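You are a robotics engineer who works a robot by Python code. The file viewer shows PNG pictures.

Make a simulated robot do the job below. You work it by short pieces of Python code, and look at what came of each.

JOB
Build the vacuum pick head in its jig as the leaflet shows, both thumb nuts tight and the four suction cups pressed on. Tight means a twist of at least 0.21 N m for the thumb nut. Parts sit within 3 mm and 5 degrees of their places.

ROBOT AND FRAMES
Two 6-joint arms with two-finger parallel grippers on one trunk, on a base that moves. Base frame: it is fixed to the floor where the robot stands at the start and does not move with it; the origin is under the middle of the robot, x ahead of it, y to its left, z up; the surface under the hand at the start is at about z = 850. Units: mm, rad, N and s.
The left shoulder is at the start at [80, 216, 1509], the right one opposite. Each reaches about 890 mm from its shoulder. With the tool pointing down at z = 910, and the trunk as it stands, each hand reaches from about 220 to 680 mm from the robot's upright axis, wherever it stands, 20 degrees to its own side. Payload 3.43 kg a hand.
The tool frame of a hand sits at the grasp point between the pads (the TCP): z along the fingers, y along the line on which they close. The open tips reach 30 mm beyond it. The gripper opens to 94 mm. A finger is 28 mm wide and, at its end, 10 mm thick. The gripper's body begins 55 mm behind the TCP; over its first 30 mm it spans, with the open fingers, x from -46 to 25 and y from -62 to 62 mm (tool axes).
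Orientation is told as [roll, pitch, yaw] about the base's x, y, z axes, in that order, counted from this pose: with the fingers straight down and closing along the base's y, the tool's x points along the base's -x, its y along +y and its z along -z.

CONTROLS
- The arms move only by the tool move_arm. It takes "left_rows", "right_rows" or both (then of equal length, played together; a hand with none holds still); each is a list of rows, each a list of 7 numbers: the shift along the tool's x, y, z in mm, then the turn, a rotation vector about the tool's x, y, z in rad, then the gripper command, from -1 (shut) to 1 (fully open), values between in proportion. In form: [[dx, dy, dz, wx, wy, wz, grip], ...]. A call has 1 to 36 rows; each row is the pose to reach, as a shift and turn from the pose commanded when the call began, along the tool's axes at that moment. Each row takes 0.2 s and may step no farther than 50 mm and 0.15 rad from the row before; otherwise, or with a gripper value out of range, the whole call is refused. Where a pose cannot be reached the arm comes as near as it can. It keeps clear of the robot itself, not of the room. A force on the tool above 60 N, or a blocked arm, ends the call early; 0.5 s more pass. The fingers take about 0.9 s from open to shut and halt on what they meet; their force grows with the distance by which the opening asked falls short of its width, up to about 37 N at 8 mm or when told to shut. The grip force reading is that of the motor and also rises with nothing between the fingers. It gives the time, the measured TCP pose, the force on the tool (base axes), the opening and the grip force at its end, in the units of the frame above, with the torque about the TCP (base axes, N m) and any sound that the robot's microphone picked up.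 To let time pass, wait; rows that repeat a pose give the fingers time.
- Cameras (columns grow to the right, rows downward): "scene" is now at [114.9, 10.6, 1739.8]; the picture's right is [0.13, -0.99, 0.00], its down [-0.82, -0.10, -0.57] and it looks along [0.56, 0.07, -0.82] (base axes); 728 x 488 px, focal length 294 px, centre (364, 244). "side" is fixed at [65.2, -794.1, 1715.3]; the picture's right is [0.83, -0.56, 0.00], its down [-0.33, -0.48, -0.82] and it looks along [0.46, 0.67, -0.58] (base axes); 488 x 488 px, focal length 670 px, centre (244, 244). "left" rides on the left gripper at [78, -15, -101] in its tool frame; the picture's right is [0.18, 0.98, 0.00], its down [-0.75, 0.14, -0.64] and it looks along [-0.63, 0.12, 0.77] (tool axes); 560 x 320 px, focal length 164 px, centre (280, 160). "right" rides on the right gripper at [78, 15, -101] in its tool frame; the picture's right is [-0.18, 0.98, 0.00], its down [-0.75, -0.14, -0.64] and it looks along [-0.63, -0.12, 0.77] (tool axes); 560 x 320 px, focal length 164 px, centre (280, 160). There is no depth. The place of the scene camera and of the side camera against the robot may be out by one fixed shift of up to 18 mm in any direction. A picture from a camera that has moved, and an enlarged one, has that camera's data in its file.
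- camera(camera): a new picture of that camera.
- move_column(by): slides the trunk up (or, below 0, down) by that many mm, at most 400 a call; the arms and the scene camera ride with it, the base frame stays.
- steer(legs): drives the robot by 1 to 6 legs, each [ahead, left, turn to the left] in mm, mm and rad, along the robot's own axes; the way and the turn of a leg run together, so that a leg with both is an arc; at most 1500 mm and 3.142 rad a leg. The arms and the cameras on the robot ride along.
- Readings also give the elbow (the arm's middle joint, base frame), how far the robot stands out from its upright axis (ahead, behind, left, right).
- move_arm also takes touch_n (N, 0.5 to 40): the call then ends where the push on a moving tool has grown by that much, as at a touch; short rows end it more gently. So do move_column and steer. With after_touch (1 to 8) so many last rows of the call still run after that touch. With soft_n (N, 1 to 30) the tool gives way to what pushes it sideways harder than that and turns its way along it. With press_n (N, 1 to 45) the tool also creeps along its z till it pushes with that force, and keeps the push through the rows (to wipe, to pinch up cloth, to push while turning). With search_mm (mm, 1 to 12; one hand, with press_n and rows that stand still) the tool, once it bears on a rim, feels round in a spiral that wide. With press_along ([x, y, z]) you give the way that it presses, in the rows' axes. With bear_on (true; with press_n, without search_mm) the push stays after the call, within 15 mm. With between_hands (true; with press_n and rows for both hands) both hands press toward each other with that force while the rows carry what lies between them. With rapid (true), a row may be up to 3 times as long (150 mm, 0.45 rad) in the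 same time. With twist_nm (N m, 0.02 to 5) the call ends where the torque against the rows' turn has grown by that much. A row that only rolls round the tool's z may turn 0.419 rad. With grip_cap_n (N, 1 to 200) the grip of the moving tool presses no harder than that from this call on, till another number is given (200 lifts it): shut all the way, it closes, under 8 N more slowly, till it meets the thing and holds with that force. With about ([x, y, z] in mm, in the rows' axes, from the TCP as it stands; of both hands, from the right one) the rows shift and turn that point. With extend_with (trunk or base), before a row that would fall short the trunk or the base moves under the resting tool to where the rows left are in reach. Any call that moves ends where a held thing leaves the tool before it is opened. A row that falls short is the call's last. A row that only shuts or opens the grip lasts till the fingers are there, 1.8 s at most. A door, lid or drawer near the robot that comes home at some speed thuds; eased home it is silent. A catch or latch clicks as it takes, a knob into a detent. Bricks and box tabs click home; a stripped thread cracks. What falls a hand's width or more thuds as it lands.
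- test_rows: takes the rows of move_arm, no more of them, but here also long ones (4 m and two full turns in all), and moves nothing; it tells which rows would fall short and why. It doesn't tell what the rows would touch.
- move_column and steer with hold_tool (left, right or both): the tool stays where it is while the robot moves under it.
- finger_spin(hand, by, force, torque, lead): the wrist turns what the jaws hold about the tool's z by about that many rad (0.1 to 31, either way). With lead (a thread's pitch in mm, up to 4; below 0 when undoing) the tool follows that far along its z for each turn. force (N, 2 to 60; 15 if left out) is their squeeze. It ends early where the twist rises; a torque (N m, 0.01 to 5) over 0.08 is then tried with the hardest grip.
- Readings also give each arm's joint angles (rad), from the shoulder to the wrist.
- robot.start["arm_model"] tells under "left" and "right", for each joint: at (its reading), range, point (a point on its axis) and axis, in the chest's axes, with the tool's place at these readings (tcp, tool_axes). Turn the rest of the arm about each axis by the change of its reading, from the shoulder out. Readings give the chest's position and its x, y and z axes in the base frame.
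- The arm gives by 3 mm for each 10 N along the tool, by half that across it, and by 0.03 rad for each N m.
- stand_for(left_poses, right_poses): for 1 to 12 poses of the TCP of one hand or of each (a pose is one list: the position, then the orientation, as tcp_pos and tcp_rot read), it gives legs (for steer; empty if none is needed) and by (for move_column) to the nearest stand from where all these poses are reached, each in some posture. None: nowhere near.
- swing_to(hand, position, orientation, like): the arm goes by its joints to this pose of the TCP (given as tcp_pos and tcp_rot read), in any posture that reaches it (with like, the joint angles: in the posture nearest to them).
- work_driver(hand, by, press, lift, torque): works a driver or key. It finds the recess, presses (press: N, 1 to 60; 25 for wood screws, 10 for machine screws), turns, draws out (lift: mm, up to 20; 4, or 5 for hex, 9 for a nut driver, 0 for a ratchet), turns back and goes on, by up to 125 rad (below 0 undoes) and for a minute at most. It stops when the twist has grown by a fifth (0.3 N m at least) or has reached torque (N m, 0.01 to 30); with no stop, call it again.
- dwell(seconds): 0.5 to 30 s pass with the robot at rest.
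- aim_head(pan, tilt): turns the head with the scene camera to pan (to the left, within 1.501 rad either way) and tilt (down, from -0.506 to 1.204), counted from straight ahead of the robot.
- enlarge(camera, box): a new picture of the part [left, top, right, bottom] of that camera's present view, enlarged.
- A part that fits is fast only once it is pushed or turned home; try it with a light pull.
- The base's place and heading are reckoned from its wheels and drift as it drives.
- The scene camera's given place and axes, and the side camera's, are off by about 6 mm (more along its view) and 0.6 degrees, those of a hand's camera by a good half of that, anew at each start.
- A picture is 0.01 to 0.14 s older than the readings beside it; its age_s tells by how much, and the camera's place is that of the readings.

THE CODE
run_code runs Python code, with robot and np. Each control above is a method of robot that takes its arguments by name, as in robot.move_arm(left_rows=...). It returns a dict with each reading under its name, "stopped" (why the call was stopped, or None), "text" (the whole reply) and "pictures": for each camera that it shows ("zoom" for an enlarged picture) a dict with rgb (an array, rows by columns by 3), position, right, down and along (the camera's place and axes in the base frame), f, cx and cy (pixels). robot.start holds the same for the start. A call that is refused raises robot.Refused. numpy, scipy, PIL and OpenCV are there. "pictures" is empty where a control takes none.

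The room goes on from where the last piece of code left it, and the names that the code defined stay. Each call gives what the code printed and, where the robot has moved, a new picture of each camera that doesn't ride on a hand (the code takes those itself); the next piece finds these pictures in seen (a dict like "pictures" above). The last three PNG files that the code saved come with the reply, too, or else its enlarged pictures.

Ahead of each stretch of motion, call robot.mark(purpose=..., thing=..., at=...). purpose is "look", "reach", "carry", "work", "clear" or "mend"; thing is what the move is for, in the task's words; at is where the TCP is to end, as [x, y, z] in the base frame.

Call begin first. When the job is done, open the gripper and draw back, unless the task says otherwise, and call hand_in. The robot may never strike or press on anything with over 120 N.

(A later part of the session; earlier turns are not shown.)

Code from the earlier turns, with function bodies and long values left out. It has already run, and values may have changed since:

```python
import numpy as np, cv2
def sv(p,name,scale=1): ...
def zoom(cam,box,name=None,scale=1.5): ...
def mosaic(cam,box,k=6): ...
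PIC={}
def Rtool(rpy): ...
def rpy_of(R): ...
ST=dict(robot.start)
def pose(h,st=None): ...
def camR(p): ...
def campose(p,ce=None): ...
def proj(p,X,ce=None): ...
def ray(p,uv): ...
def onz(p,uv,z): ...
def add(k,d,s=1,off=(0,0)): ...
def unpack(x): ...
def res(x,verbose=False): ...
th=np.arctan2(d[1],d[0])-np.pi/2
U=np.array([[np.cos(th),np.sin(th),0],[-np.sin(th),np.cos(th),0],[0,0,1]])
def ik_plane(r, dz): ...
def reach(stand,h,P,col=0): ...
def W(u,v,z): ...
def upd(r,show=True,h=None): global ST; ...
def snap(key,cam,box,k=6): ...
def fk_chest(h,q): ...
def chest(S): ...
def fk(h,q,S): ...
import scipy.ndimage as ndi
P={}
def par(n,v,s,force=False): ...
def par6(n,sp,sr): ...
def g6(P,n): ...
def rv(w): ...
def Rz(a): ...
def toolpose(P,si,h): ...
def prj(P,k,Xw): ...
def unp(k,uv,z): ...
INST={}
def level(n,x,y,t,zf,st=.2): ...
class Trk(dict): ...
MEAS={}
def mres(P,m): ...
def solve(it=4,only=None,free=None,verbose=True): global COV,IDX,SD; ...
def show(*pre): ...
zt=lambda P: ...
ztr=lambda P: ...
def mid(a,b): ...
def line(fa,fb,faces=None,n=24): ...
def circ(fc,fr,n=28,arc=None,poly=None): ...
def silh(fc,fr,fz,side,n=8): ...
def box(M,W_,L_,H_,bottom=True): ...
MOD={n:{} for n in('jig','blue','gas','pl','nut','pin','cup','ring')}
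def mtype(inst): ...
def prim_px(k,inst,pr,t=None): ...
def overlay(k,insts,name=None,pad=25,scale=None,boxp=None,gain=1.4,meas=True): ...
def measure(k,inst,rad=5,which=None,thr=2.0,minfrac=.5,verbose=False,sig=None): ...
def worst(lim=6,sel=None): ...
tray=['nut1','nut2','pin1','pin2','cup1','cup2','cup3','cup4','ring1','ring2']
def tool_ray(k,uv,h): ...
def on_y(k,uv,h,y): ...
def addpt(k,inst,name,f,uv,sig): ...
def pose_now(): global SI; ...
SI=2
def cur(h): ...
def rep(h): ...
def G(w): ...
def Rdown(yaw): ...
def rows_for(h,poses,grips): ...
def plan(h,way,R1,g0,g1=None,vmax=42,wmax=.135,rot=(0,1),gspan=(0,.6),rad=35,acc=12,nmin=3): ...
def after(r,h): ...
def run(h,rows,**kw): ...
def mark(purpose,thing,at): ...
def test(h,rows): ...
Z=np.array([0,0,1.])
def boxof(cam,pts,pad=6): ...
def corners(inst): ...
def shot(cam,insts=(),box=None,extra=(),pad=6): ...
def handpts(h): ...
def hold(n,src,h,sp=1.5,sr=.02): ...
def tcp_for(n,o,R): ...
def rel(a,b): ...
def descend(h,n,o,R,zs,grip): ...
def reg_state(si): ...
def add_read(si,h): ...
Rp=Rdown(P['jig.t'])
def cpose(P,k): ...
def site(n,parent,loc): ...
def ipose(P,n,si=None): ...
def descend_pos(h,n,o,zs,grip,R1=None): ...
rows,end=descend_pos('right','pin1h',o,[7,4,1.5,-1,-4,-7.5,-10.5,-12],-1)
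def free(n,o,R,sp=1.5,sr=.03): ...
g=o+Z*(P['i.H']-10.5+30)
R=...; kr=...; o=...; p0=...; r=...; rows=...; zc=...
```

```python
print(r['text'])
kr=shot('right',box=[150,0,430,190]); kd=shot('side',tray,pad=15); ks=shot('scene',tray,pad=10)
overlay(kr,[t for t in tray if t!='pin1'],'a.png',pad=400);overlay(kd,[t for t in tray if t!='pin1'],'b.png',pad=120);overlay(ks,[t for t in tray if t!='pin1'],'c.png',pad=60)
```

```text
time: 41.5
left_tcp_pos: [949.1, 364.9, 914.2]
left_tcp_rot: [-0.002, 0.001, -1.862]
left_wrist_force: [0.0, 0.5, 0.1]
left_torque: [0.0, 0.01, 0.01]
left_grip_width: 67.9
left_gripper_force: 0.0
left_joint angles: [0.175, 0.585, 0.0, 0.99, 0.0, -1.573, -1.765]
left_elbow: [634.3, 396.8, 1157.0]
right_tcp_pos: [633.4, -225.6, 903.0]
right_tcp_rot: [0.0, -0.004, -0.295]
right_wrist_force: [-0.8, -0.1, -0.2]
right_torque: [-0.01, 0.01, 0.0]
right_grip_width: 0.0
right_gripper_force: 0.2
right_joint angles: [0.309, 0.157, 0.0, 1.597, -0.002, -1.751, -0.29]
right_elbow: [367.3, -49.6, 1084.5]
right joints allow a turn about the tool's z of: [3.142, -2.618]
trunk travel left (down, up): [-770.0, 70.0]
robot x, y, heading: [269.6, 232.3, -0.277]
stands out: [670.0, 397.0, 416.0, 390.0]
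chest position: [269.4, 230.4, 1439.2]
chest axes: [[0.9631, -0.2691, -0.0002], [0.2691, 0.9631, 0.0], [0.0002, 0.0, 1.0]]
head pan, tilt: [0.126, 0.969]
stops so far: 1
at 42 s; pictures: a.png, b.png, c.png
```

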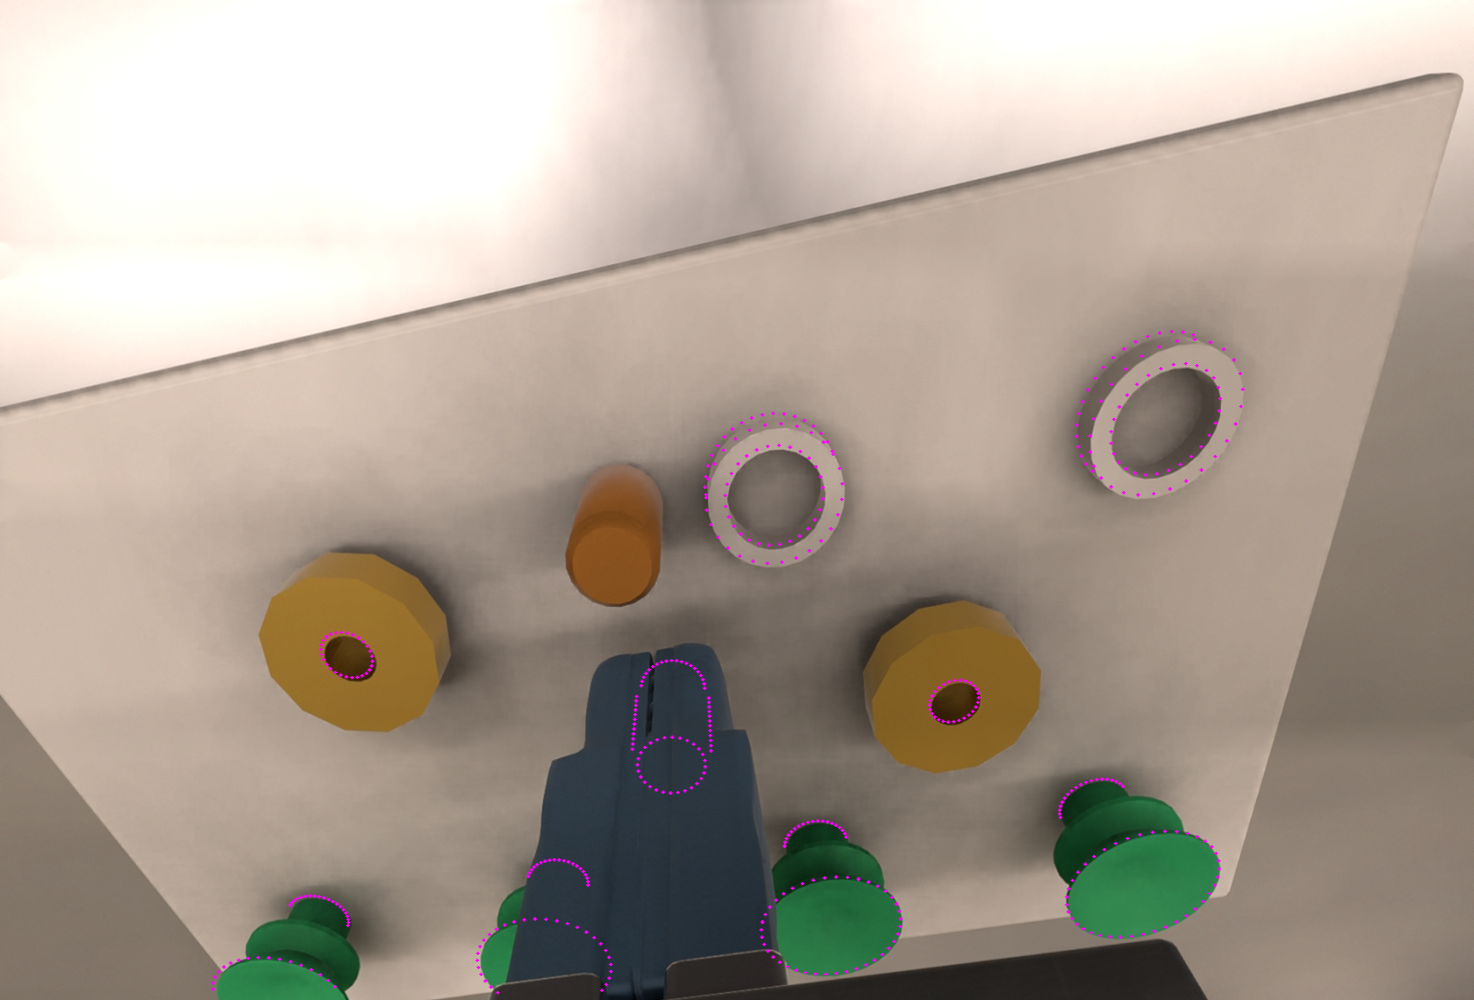

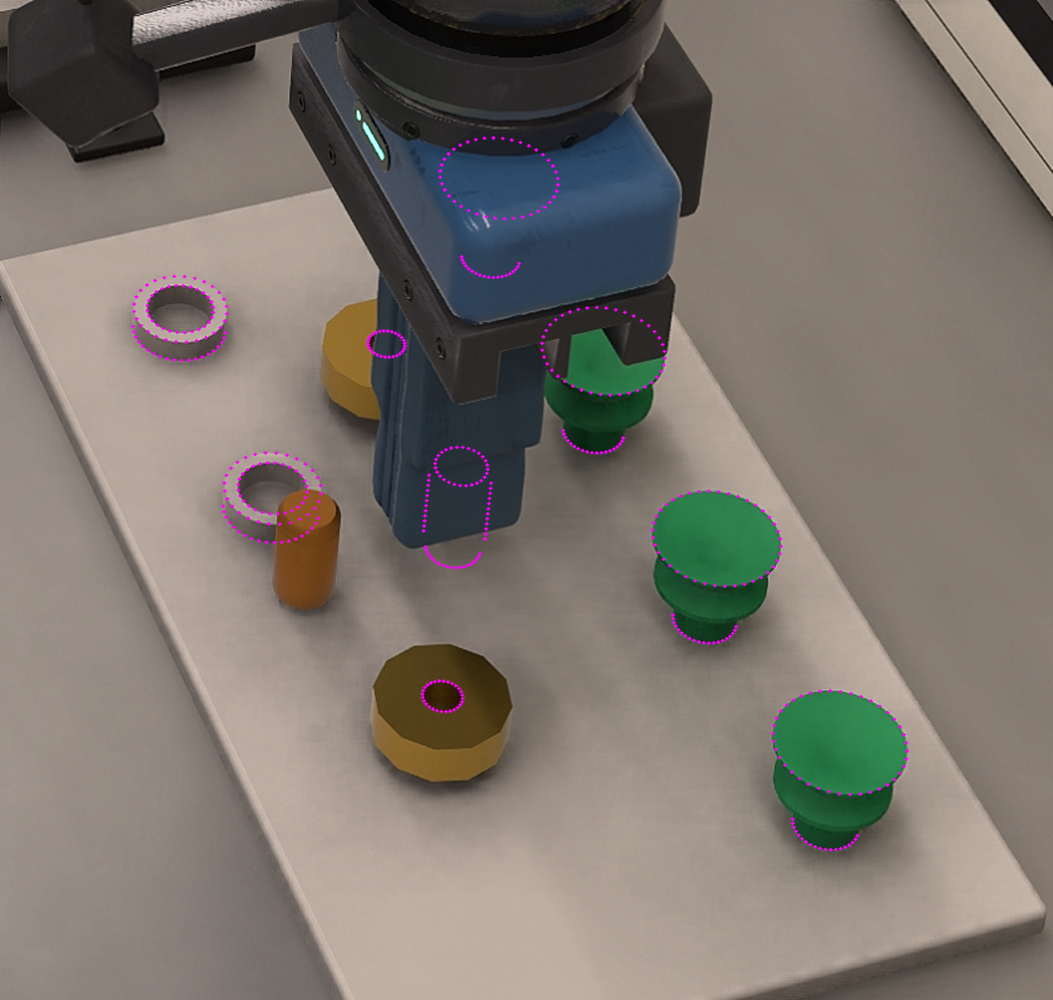

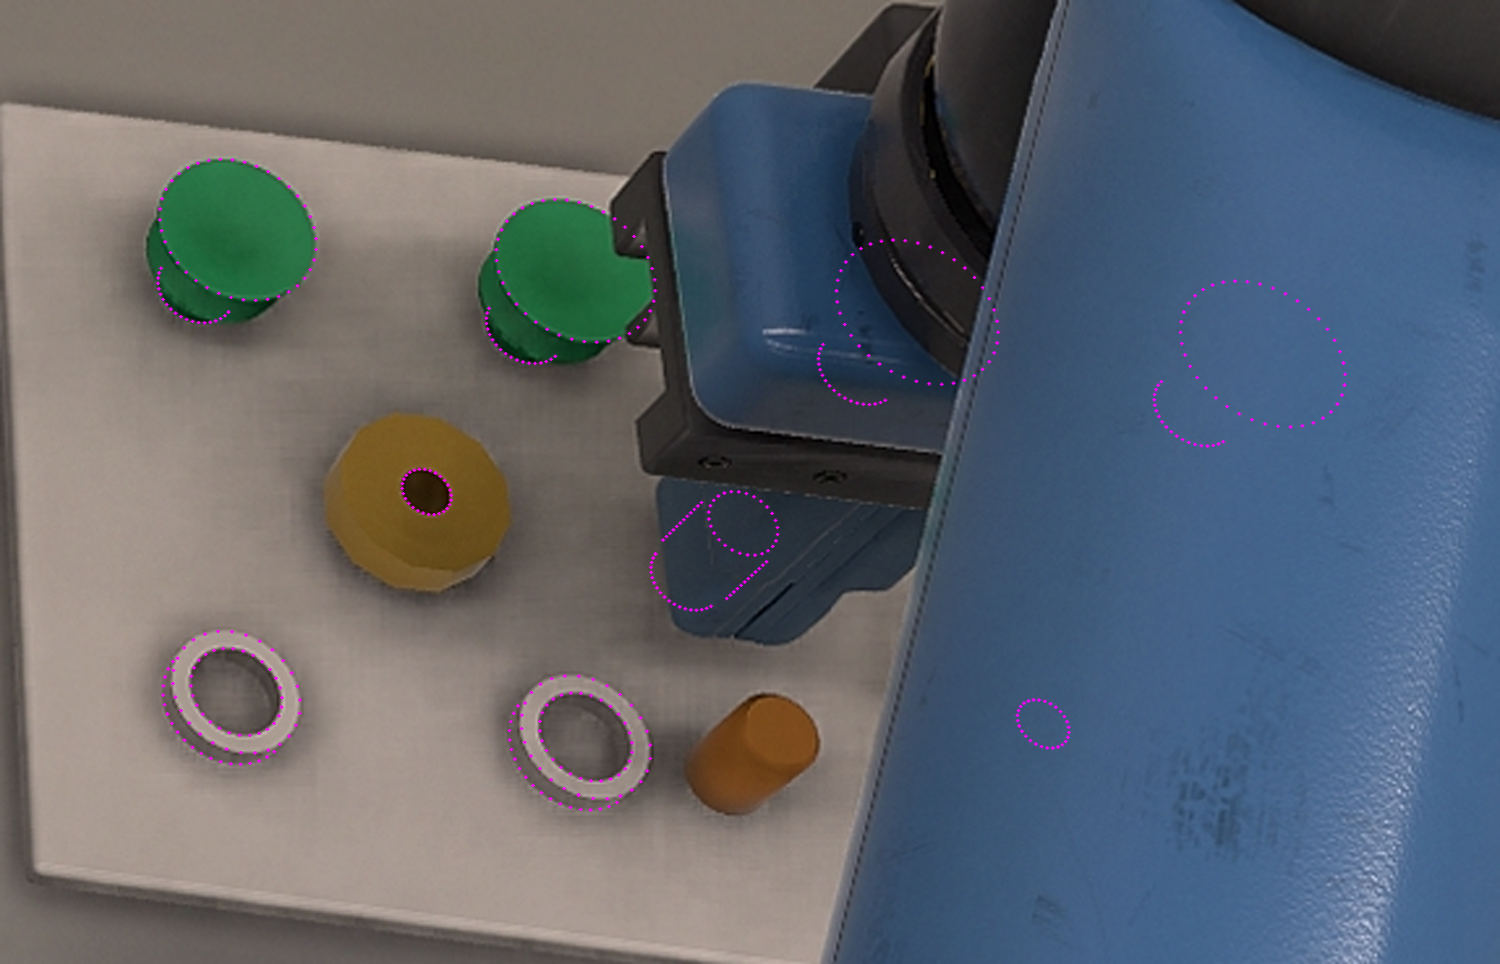

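```python
q=np.array([P['pin2.x'],P['pin2.y'],0])+U.T@np.array([-36,-1,0])
# locate by colour in the side and scene pictures
def blob(k,near,lo=None):
    im=PIC[k]['rgb'].astype(float); m=(im[...,0]>1.45*im[...,1])&(im[...,0]>2*im[...,2])&(im[...,0]>45)
    lab,n=ndi.label(ndi.binary_opening(m,iterations=2)); cs=np.array(ndi.center_of_mass(m,lab,range(1,n+1)))[:,::-1]+.5; sz=ndi.sum(m,lab,range(1,n+1))
    uv=prj(P,k,near); j=np.argmin(np.linalg.norm(cs-uv,axis=1)+1e3*(sz<300)); return cs[j]
q[2]=ztr(P)+13
e=np.array([unp(k,blob(k,q),q[2]) for k in(kd,ks,kr)]); print(e)
level('pin3',*e[1:].mean(0)[:2],th,ztr,1e-4)
for rad in(10,5,3):
    for i in('nut1','nut2','ring1','ring2','cup1','cup2'): measure(kr,i,rad,'h|t|i|o')
    for k in(kd,ks,kr): measure(k,'pin3',min(rad,5) if k!=kr else rad,'s.*'+('|t' if rad<6 else ''),thr=1.2)
    solve(2)
show('pin3'); worst(5,sel=lambda k:k[0] in(kr,kd,ks)); rel('pin3','pin2')
def crop(k,Xw,hw,hh,s,gain=1.6):
    uv=prj(P,k,Xw); M=np.array([[s,0,hw*s-(uv[0]-.5)*s],[0,s,hh*s-(uv[1]-.5)*s]])
    return np.clip(cv2.warpAffine(PIC[k]['rgb'],M,(int(2*hw*s),int(2*hh*s)),flags=cv2.INTER_CUBIC)*gain,0,255).astype(np.uint8)
sv(np.hstack([crop('d11b',ipose(P,'pin2')[0]+Z*13,35,60,7),crop('d1',ipose(P,'pin1')[0]+Z*13,35,60,7),crop(kd,ipose(P,'pin3')[0]+Z*13,35,60,7)]),'a.png')
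sv(np.hstack([crop('r9',ipose(P,'pin1')[0]+Z*13,70,100,4),crop(kr,ipose(P,'pin3')[0]+Z*13,70,100,4)]),'b.png')
```

```text
[[ 598.968 -216.315  870.246]
 [ 599.128 -216.889  870.246]
 [ 600.921 -217.571  870.246]]
cost 1073.3 groups 725
cost 1115.5 groups 728
cost 1097.3 groups 728
pin3.x=598.99(0.34), pin3.y=-216.52(0.28), pin3.t=-0.2889(0.0001)
('s14', 'pin3', 't') chi2 104.2 mean 1.2; ('s14', 'pin3', 's1') chi2 7.1 mean -0.7; 
pin3 in pin2: [-36.98  -1.75   0.  ] mrad [ 0.  0. -0.]
at 42 s; pictures: a.png, b.png
```

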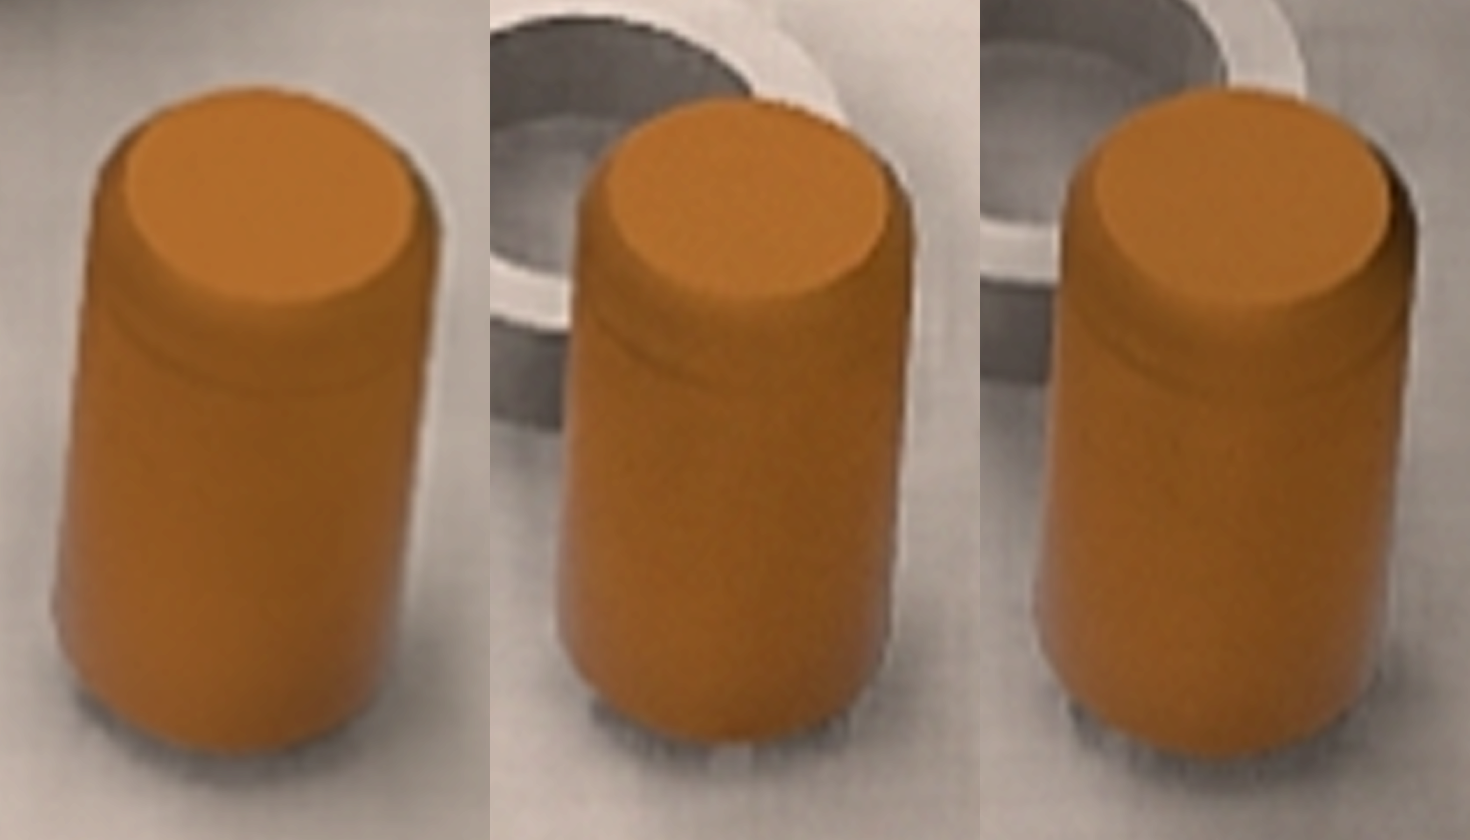

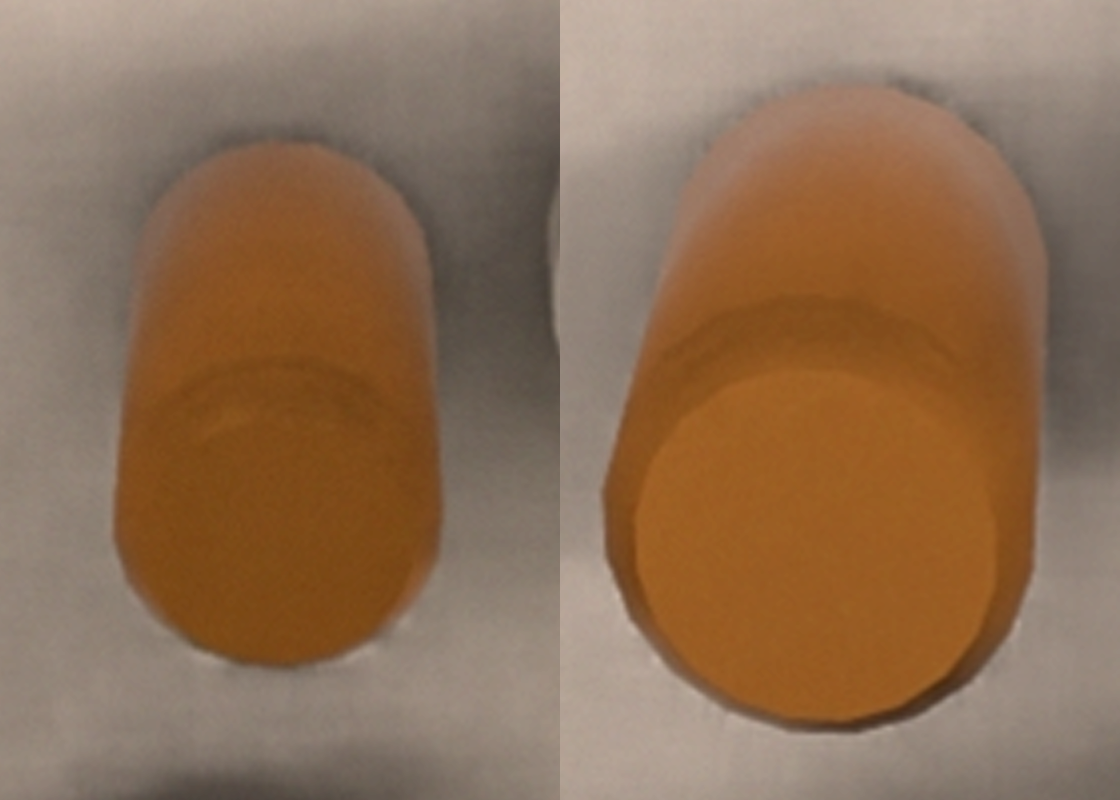

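```python
MEAS.pop(('s14','pin3','t'),None)
o,R=ipose(P,'pin3'); g=o+Z*(P['i.H']-11+30); p0,_=cur('right')
rows=plan('right',[p0+Z*26,g+Z*26,g],Rp,-1,G(32),gspan=(0,.2),rad=14,vmax=13,acc=6)
mark('mend','second orange pin',g)
r=run('right',rows); print(g)
kr=shot('right',box=[170,20,400,150])
for rad in(10,5,3):
    for i in('nut1','nut2','ring1'): measure(kr,i,rad,'h|t|i|o')
    measure(kr,'pin3',rad,'s.*'+('|t' if rad<6 else ''),thr=1.2)
    solve(2)
rel('pin3','Tr'); overlay(kr,['pin3','nut1','nut2','ring1'],'a.png',pad=60)
```

```text
[15] right tcp [ 599.78 -217.51  901.64] rpy [-0.0025 -0.0014 -0.294 ] | rd-fk [ 1.3  0.5 -0.1] cam-fk [ 0.  -0.3  0.5] [1.4 0.5 1.2] S [ 382.1  210.9 1669.4]
    F [-0.5, 1.5, -0.3] T [0.0, -0.01, 0.02] grip 32.0 0.1 q [0.34, 0.072, 0.0, 1.702, -0.002, -1.772, -0.319]
    >> right joints allow a turn about the tool's z of: [3.316, -2.618]
[ 598.991 -216.52   902.174]
cost 1078.8 groups 731
cost 1079.3 groups 732
cost 1080.2 groups 732
pin3 in Tr: [ 0.55  0.83 44.42] mrad [   -8.6 -3140.4     5.4]
at 44 s; pictures: scene, side, a.png
```

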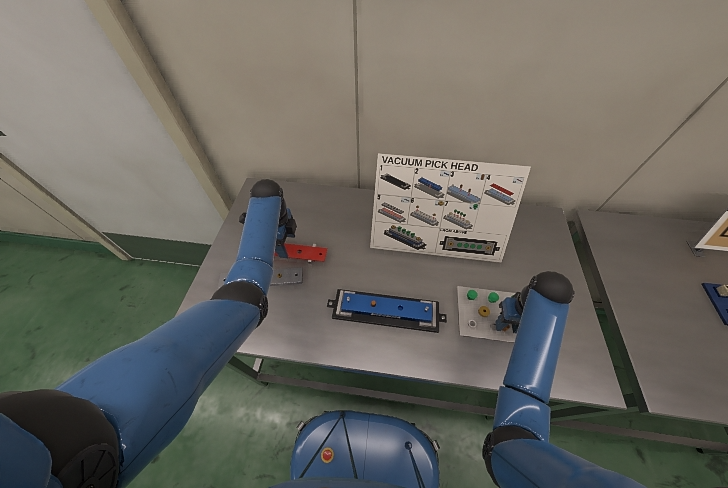

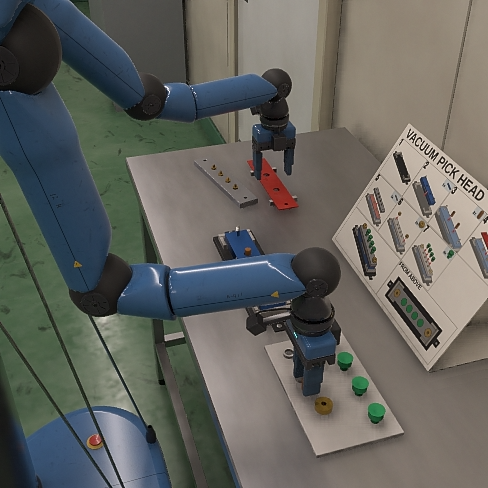

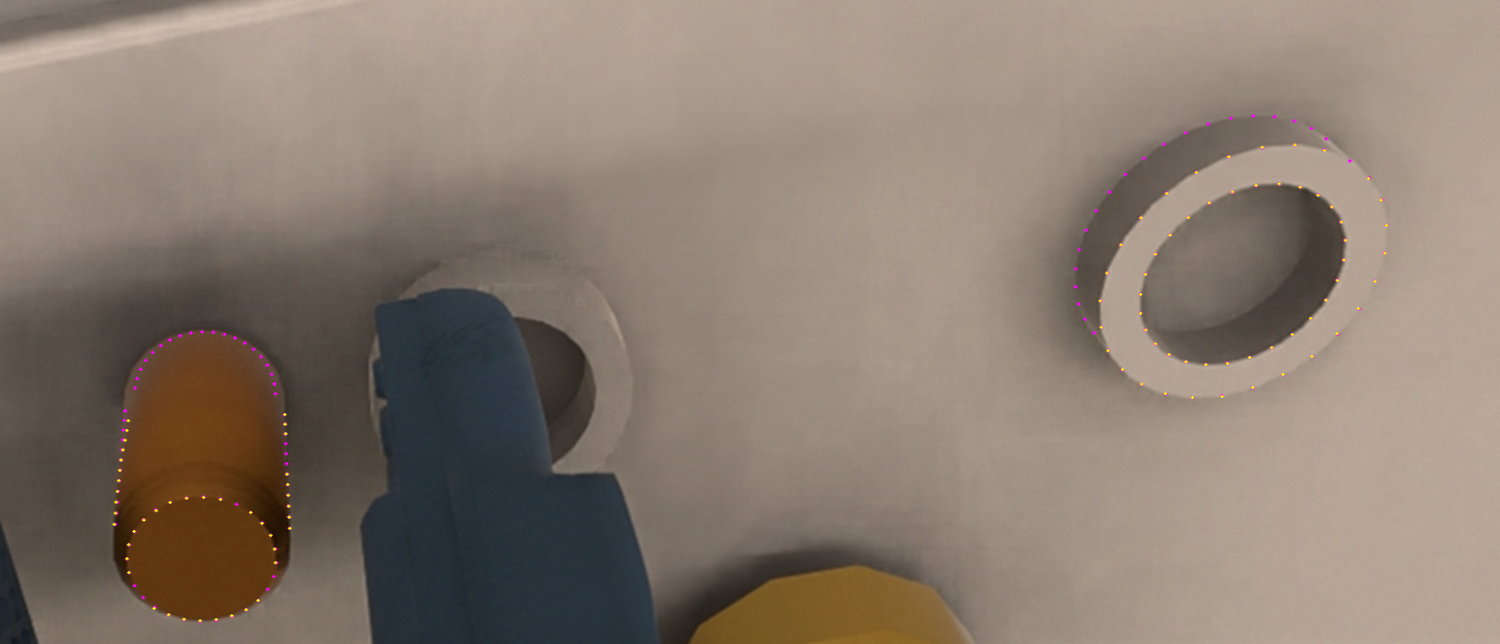

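```python
hold('pin2h','pin3','right',1.2,.025); I=INST['pin2h']; INST['pin2h']=(I[0],I[1],I[2]*[1,0,1]+[0,0,.5],I[3])
mark('reach','second orange pin',g)
r=run('right',[[0,.6,-.5,0,0,0,G(32)],[0,.6,-.5,0,0,0,-1]])
if 11<ST['right_grip_width']<15 and not r['stopped']:
    o,R=ipose(P,'boreR'); p1,R1=tcp_for('pin2h',o+Z*5,R); p0,_=cur('right'); zc=966
    rows=plan('right',[np.r_[p0[:2],zc],np.r_[p1[:2],zc],p1],R1,-1,rad=30)
    mark('carry','second orange pin',p1)
    r=run('right',rows)
    kr=shot('right',box=[170,10,560,190]); kd=shot('side',['blue2','pin2h'])
    overlay(kr,['blue2','pin2h'],'a.png');overlay(kr,['pin2h'],'b.png',pad=120);overlay(kd,['blue2','pin2h'],'c.png')
```

```text
[16] right tcp [ 599.71 -216.42  902.22] rpy [ 0.0005  0.0016 -0.2936] | rd-fk [1.8 0.2 1.2] cam-fk [0.8 0.4 1.3] [-1.3 -1.   0.9] S [ 381.9  211.2 1669.5]
    F [-0.3, 0.3, 0.9] T [-0.01, 0.0, -0.01] grip 12.8 17.4 q [0.339, 0.073, 0.0, 1.702, 0.0, -1.777, -0.318]
    >> right joints allow a turn about the tool's z of: [3.316, -2.618]
[17] right tcp [691.95  54.52 933.77] rpy [ 0.     -0.0002 -0.2936] | rd-fk [ 0.2  1.3 -0.2] cam-fk [-0.4  0.3  1. ] [-1.6  0.6 -1.5] S [ 382.1  210.8 1669.4]
    F [-0.1, 0.4, -0.1] T [0.02, 0.02, 0.0] grip 12.4 19.5 q [-0.401, 0.155, 0.0, 1.7, 0.0, -1.855, 0.422]
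    >> right joints allow a turn about the tool's z of: [2.443, -3.316]
at 48 s; pictures: scene, side, a.png, b.png, c.png
```

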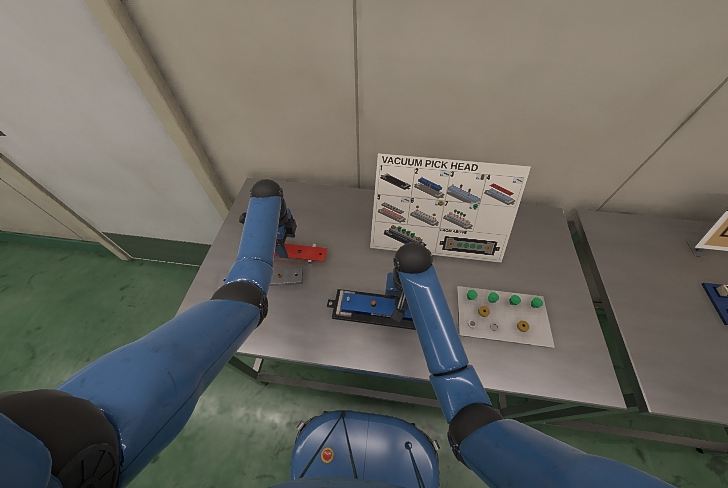

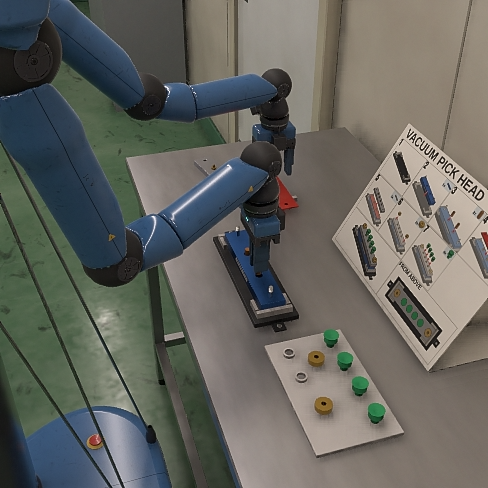

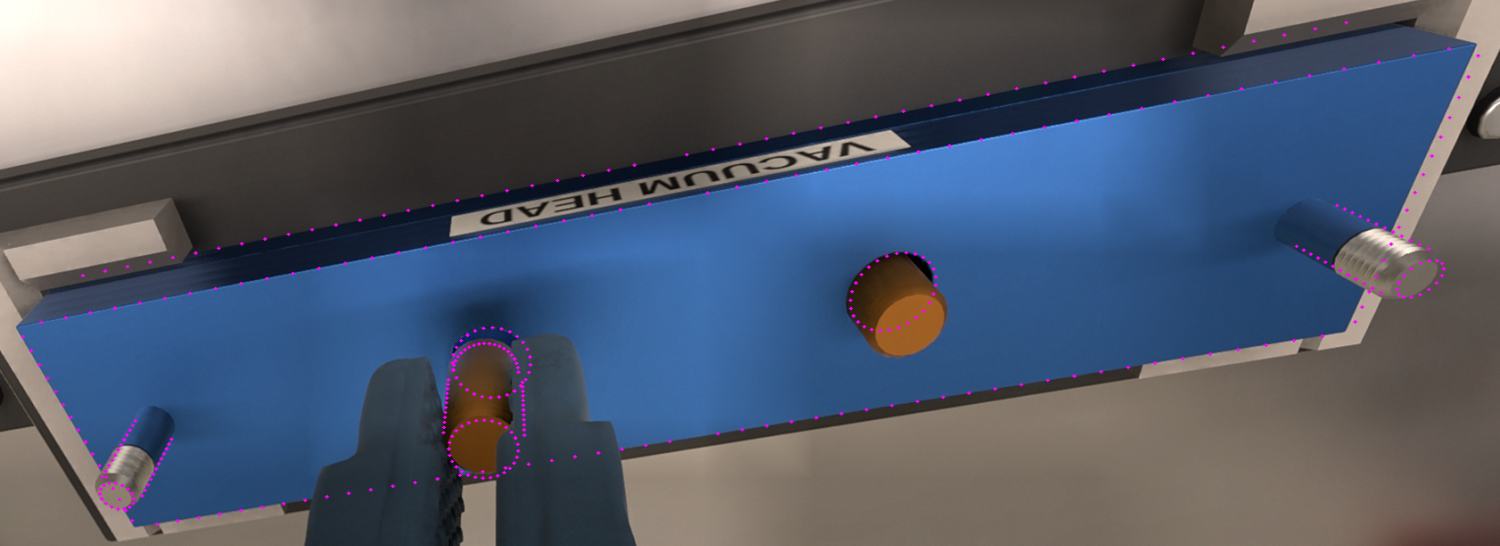

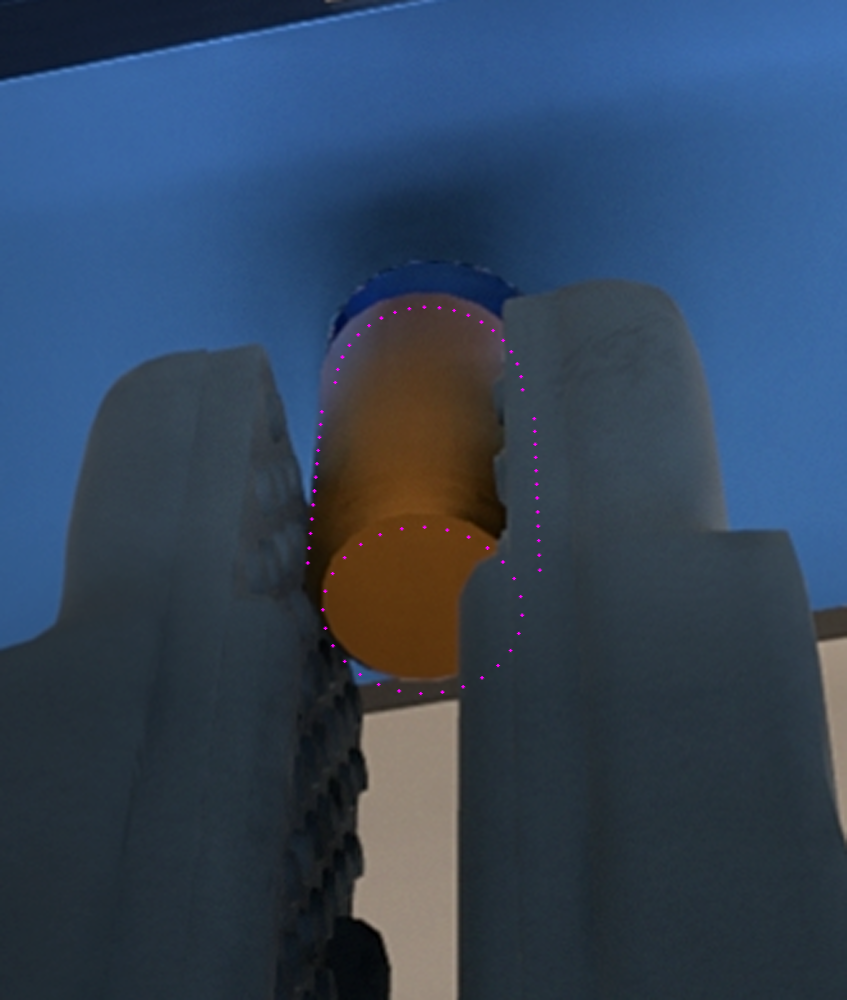

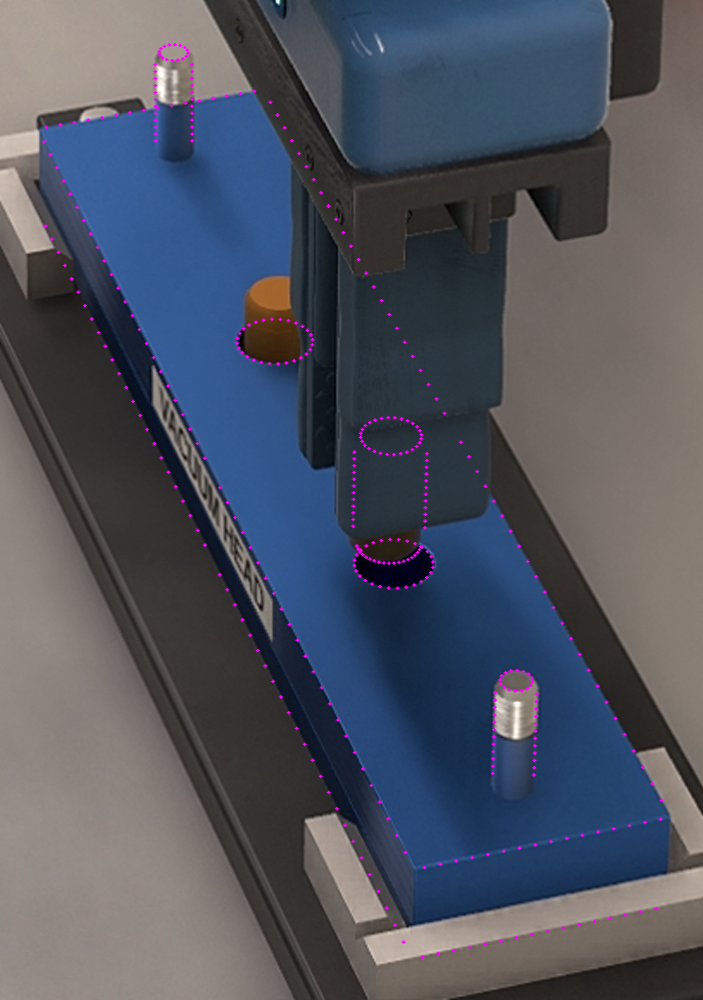

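```python
measure(kd,'blue2',3,'te-1|tl-1.*|st.*')
for rad in (11,6,3):
    measure(kr,'blue2',rad,'t.*'+('|st.*' if rad<7 else ''),minfrac=.35)
    measure(kr,'pin2h',min(rad,8),'t|b|s1' if rad<7 else 't|b',minfrac=.35,verbose=rad==3,thr=1.2); measure(kd,'pin2h',min(rad,4),'b',verbose=rad==3)
    if rad<7: measure(kr,'pinL',rad,'t'); measure(kd,'pinL',3,'t')
    solve(2)
worst(5,sel=lambda k:k[0] in(kd,kr)); show(f'h.right.{SI}','pin2h'); rel('pin2h','boreR'); rel('pin2h','Tr'); rel('pinL','boreL')
sv(np.hstack([overlay(kr,['pin2h'],pad=60,scale=3)[:700],overlay(kd,['pin2h'],pad=60,scale=4)[100:800]]),'a.png')
```

```text
cost 1119.7 groups 745
cost 1114.0 groups 751
r17 pin2h t 15 / 28 off 0.1
r17 pin2h s1 11 / 12 off 0.2
r17 pin2h b 15 / 20 off -0.8
d17 pin2h b 19 / 19 off 0.1
cost 1112.3 groups 751
('d17', 'blue2', 'te-1') chi2 5.7 mean 0.7; ('d17', 'blue2', 'st1') chi2 6.4 mean -0.3; ('r17', 'pin2h', 'b') chi2 11.3 mean 0.6; 
h.right.17.0=0.20(0.20), h.right.17.3=0.0012(0.0011), h.right.17.1=0.50(0.20), h.right.17.4=0.0022(0.0017), h.right.17.2=0.32(0.18), h.right.17.5=0.0006(0.0009)
pin2h.0=0.81(0.26), pin2h.3=0.0124(0.0048), pin2h.1=-0.13(0.11), pin2h.4=-0.0041(0.0052), pin2h.2=-0.02(0.39), pin2h.5=-0.0000(0.0250)
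pin2h in boreR: [-2.21 -0.38  6.32] mrad [-8.5 -0.6  0.6]
pin2h in Tr: [ 1.36 -0.13 44.9 ] mrad [   8.6 3138.7   14.2]
pinL in boreL: [  0.28  -0.25 -13.69] mrad [ 7.8 10.8  0.1]
at 48 s; pictures: a.png
```

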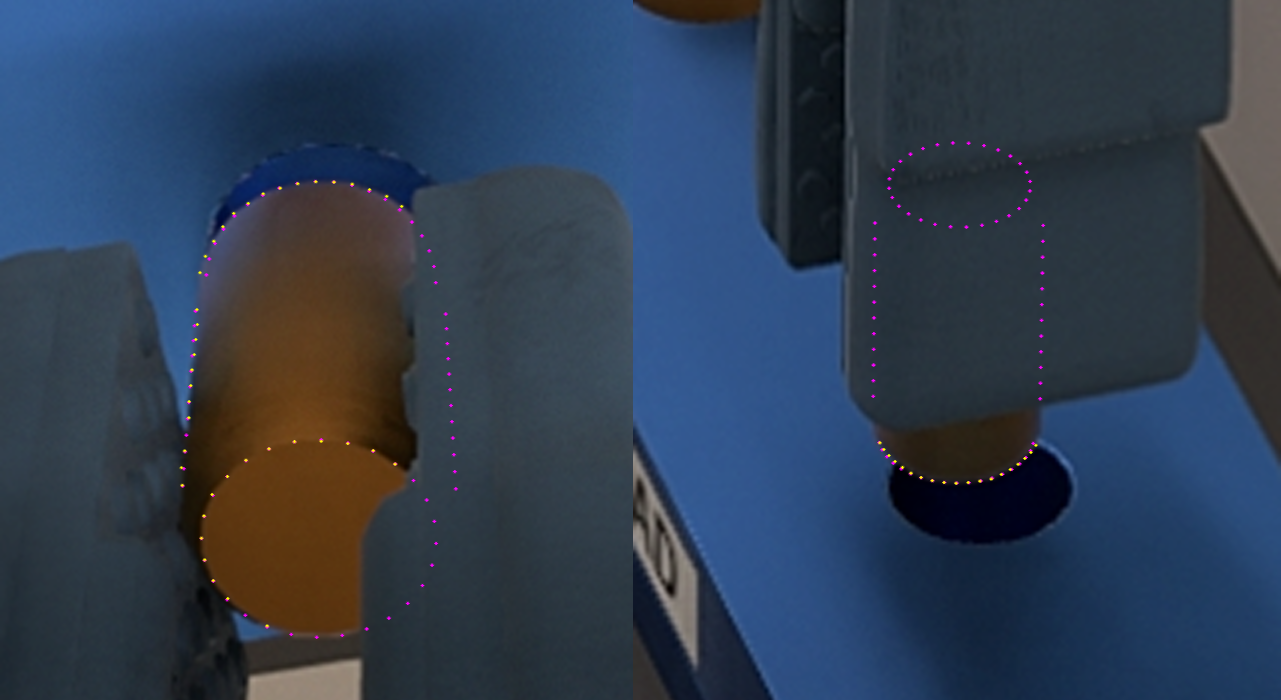

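```python
o,R=ipose(P,'boreR')
rows,end=descend_pos('right','pin2h',o,[4,2,-.5,-4,-8,-11.5,-13.2],-1)
mark('carry','second orange pin',end)
r=run('right',rows,touch_n=7); d,w=rel('pin2h','boreR')
if d[2]<-10:
    mark('clear','second orange pin',end)
    r=run('right',[[0,0,0,0,0,0,G(32)]])
free('pinR',o-Z*13.7,R,[.4,.4,2],.02)
par('n.T',11,1)
MOD['nut']['o']=circ(lambda P:(0,0,P['n.z']),lambda P:P['n.R'],poly=12)
MOD['nut']['b']=circ(lambda P:(0,0,P['n.z']-P['n.T']),lambda P:P['n.R'],poly=12,arc=1)
def edge_score(k,inst,pn):
    p=PIC[k]
    if 'sm' not in p: p['sm']=cv2.GaussianBlur(p['rgb'].astype(np.float32),(0,0),.8)
    pr=MOD[mtype(inst)][pn]; uv,d,ok=prim_px(k,inst,pr,np.linspace(0,2*np.pi,240,endpoint=False)+.003); uv=uv[ok]; n=np.stack([d[ok,1],-d[ok,0]],1)
    s=lambda q:np.stack([ndi.map_coordinates(p['sm'][...,c],[q[:,1]-.5,q[:,0]-.5],order=1) for c in range(3)],1)
    return np.sqrt(np.linalg.norm(s(uv+.7*n)-s(uv-.7*n),axis=1)).mean()
for n in('nut1','nut2'):
    best=[]
    for Rr in np.arange(14.6,15.6,.1):
        for t in np.radians(np.arange(-15,15,1.))+th:
            P['n.R']=Rr;P[n+'.t']=t; best.append((sum(edge_score(k,n,'o') for k in('r14','d11b')),Rr,t))
    b=max(best); print(n,b,np.degrees(b[2]-th)); P['n.R']=b[1]; par(n+'.t',b[2],.1,True)
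for _ in range(2):
    for n in('nut1','nut2'):
        for k in('r14','d11b','r9','r1'): measure(k,n,3.5,'o|b')
    solve(2)
show('n.','nut1','nut2'); overlay('r14',['nut1','nut2'],'a.png'); overlay('d11b',['nut1','nut2'],'b.png')
sv(np.hstack([crop('r1',ipose(P,'nut1')[0]+Z*15,60,60,5),crop('r0',ipose(P,'nut2')[0]+Z*15,60,60,5),crop('s0',ipose(P,'nut1')[0]+Z*8,40,40,7.5)]),'c.png')
```

```text
[18] right tcp [695.22  53.83 914.83] rpy [-0.     -0.0004 -0.2936] | rd-fk [-0.1  0.4 -0.6] cam-fk [-1.2  1.1 -0.4] [ 0.5 -0.2 -0.8] S [ 381.7  211.  1669.5]
    F [-0.2, -0.7, 2.4] T [-0.07, 0.0, 0.02] grip 12.4 19.0 q [-0.398, 0.157, 0.0, 1.637, 0.0, -1.794, 0.419]
    >> right joints allow a turn about the tool's z of: [2.443, -3.316]
pin2h in boreR: [  1.19  -0.66 -12.94] mrad [-9.1 -3.2  0. ]
[19] right tcp [695.56  54.43 914.15] rpy [ 0.001  -0.0094 -0.2933] | rd-fk [-0.1 -0.3  0.7] cam-fk [-1.  -0.8  0.5] [-0.6  2.1 -0.6] S [ 382.3  210.9 1669.4]
    F [-0.6, 0.1, -0.1] T [0.01, -0.04, -0.01] grip 32.0 0.1 q [-0.401, 0.152, 0.0, 1.642, -0.003, -1.785, 0.421]
    >> left_mean force: [-0.19, 0.12, 0.22]
    >> right_mean force: [-0.37, -0.22, 0.97]
    >> right joints allow a turn about the tool's z of: [2.443, -3.316]
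nut1 (np.float32(8.589701), np.float64(14.999999999999998), np.float64(-0.5331962344142095)) -14.0
nut2 (np.float32(9.35988), np.float64(14.999999999999998), np.float64(-0.25394355409511676)) 1.9999999999999996
cost 1153.0 groups 767
cost 1151.9 groups 767
n.z=14.95(0.06), n.r=4.34(0.02), n.R=15.04(0.02), n.T=10.11(0.06)
nut1.x=652.51(0.29), nut1.y=-178.16(0.23), nut1.t=-0.5063(0.0115)
nut2.x=595.96(0.34), nut2.y=-267.52(0.27), nut2.t=-0.2654(0.0115)
at 51 s; pictures: scene, side, a.png, b.png, c.png
```

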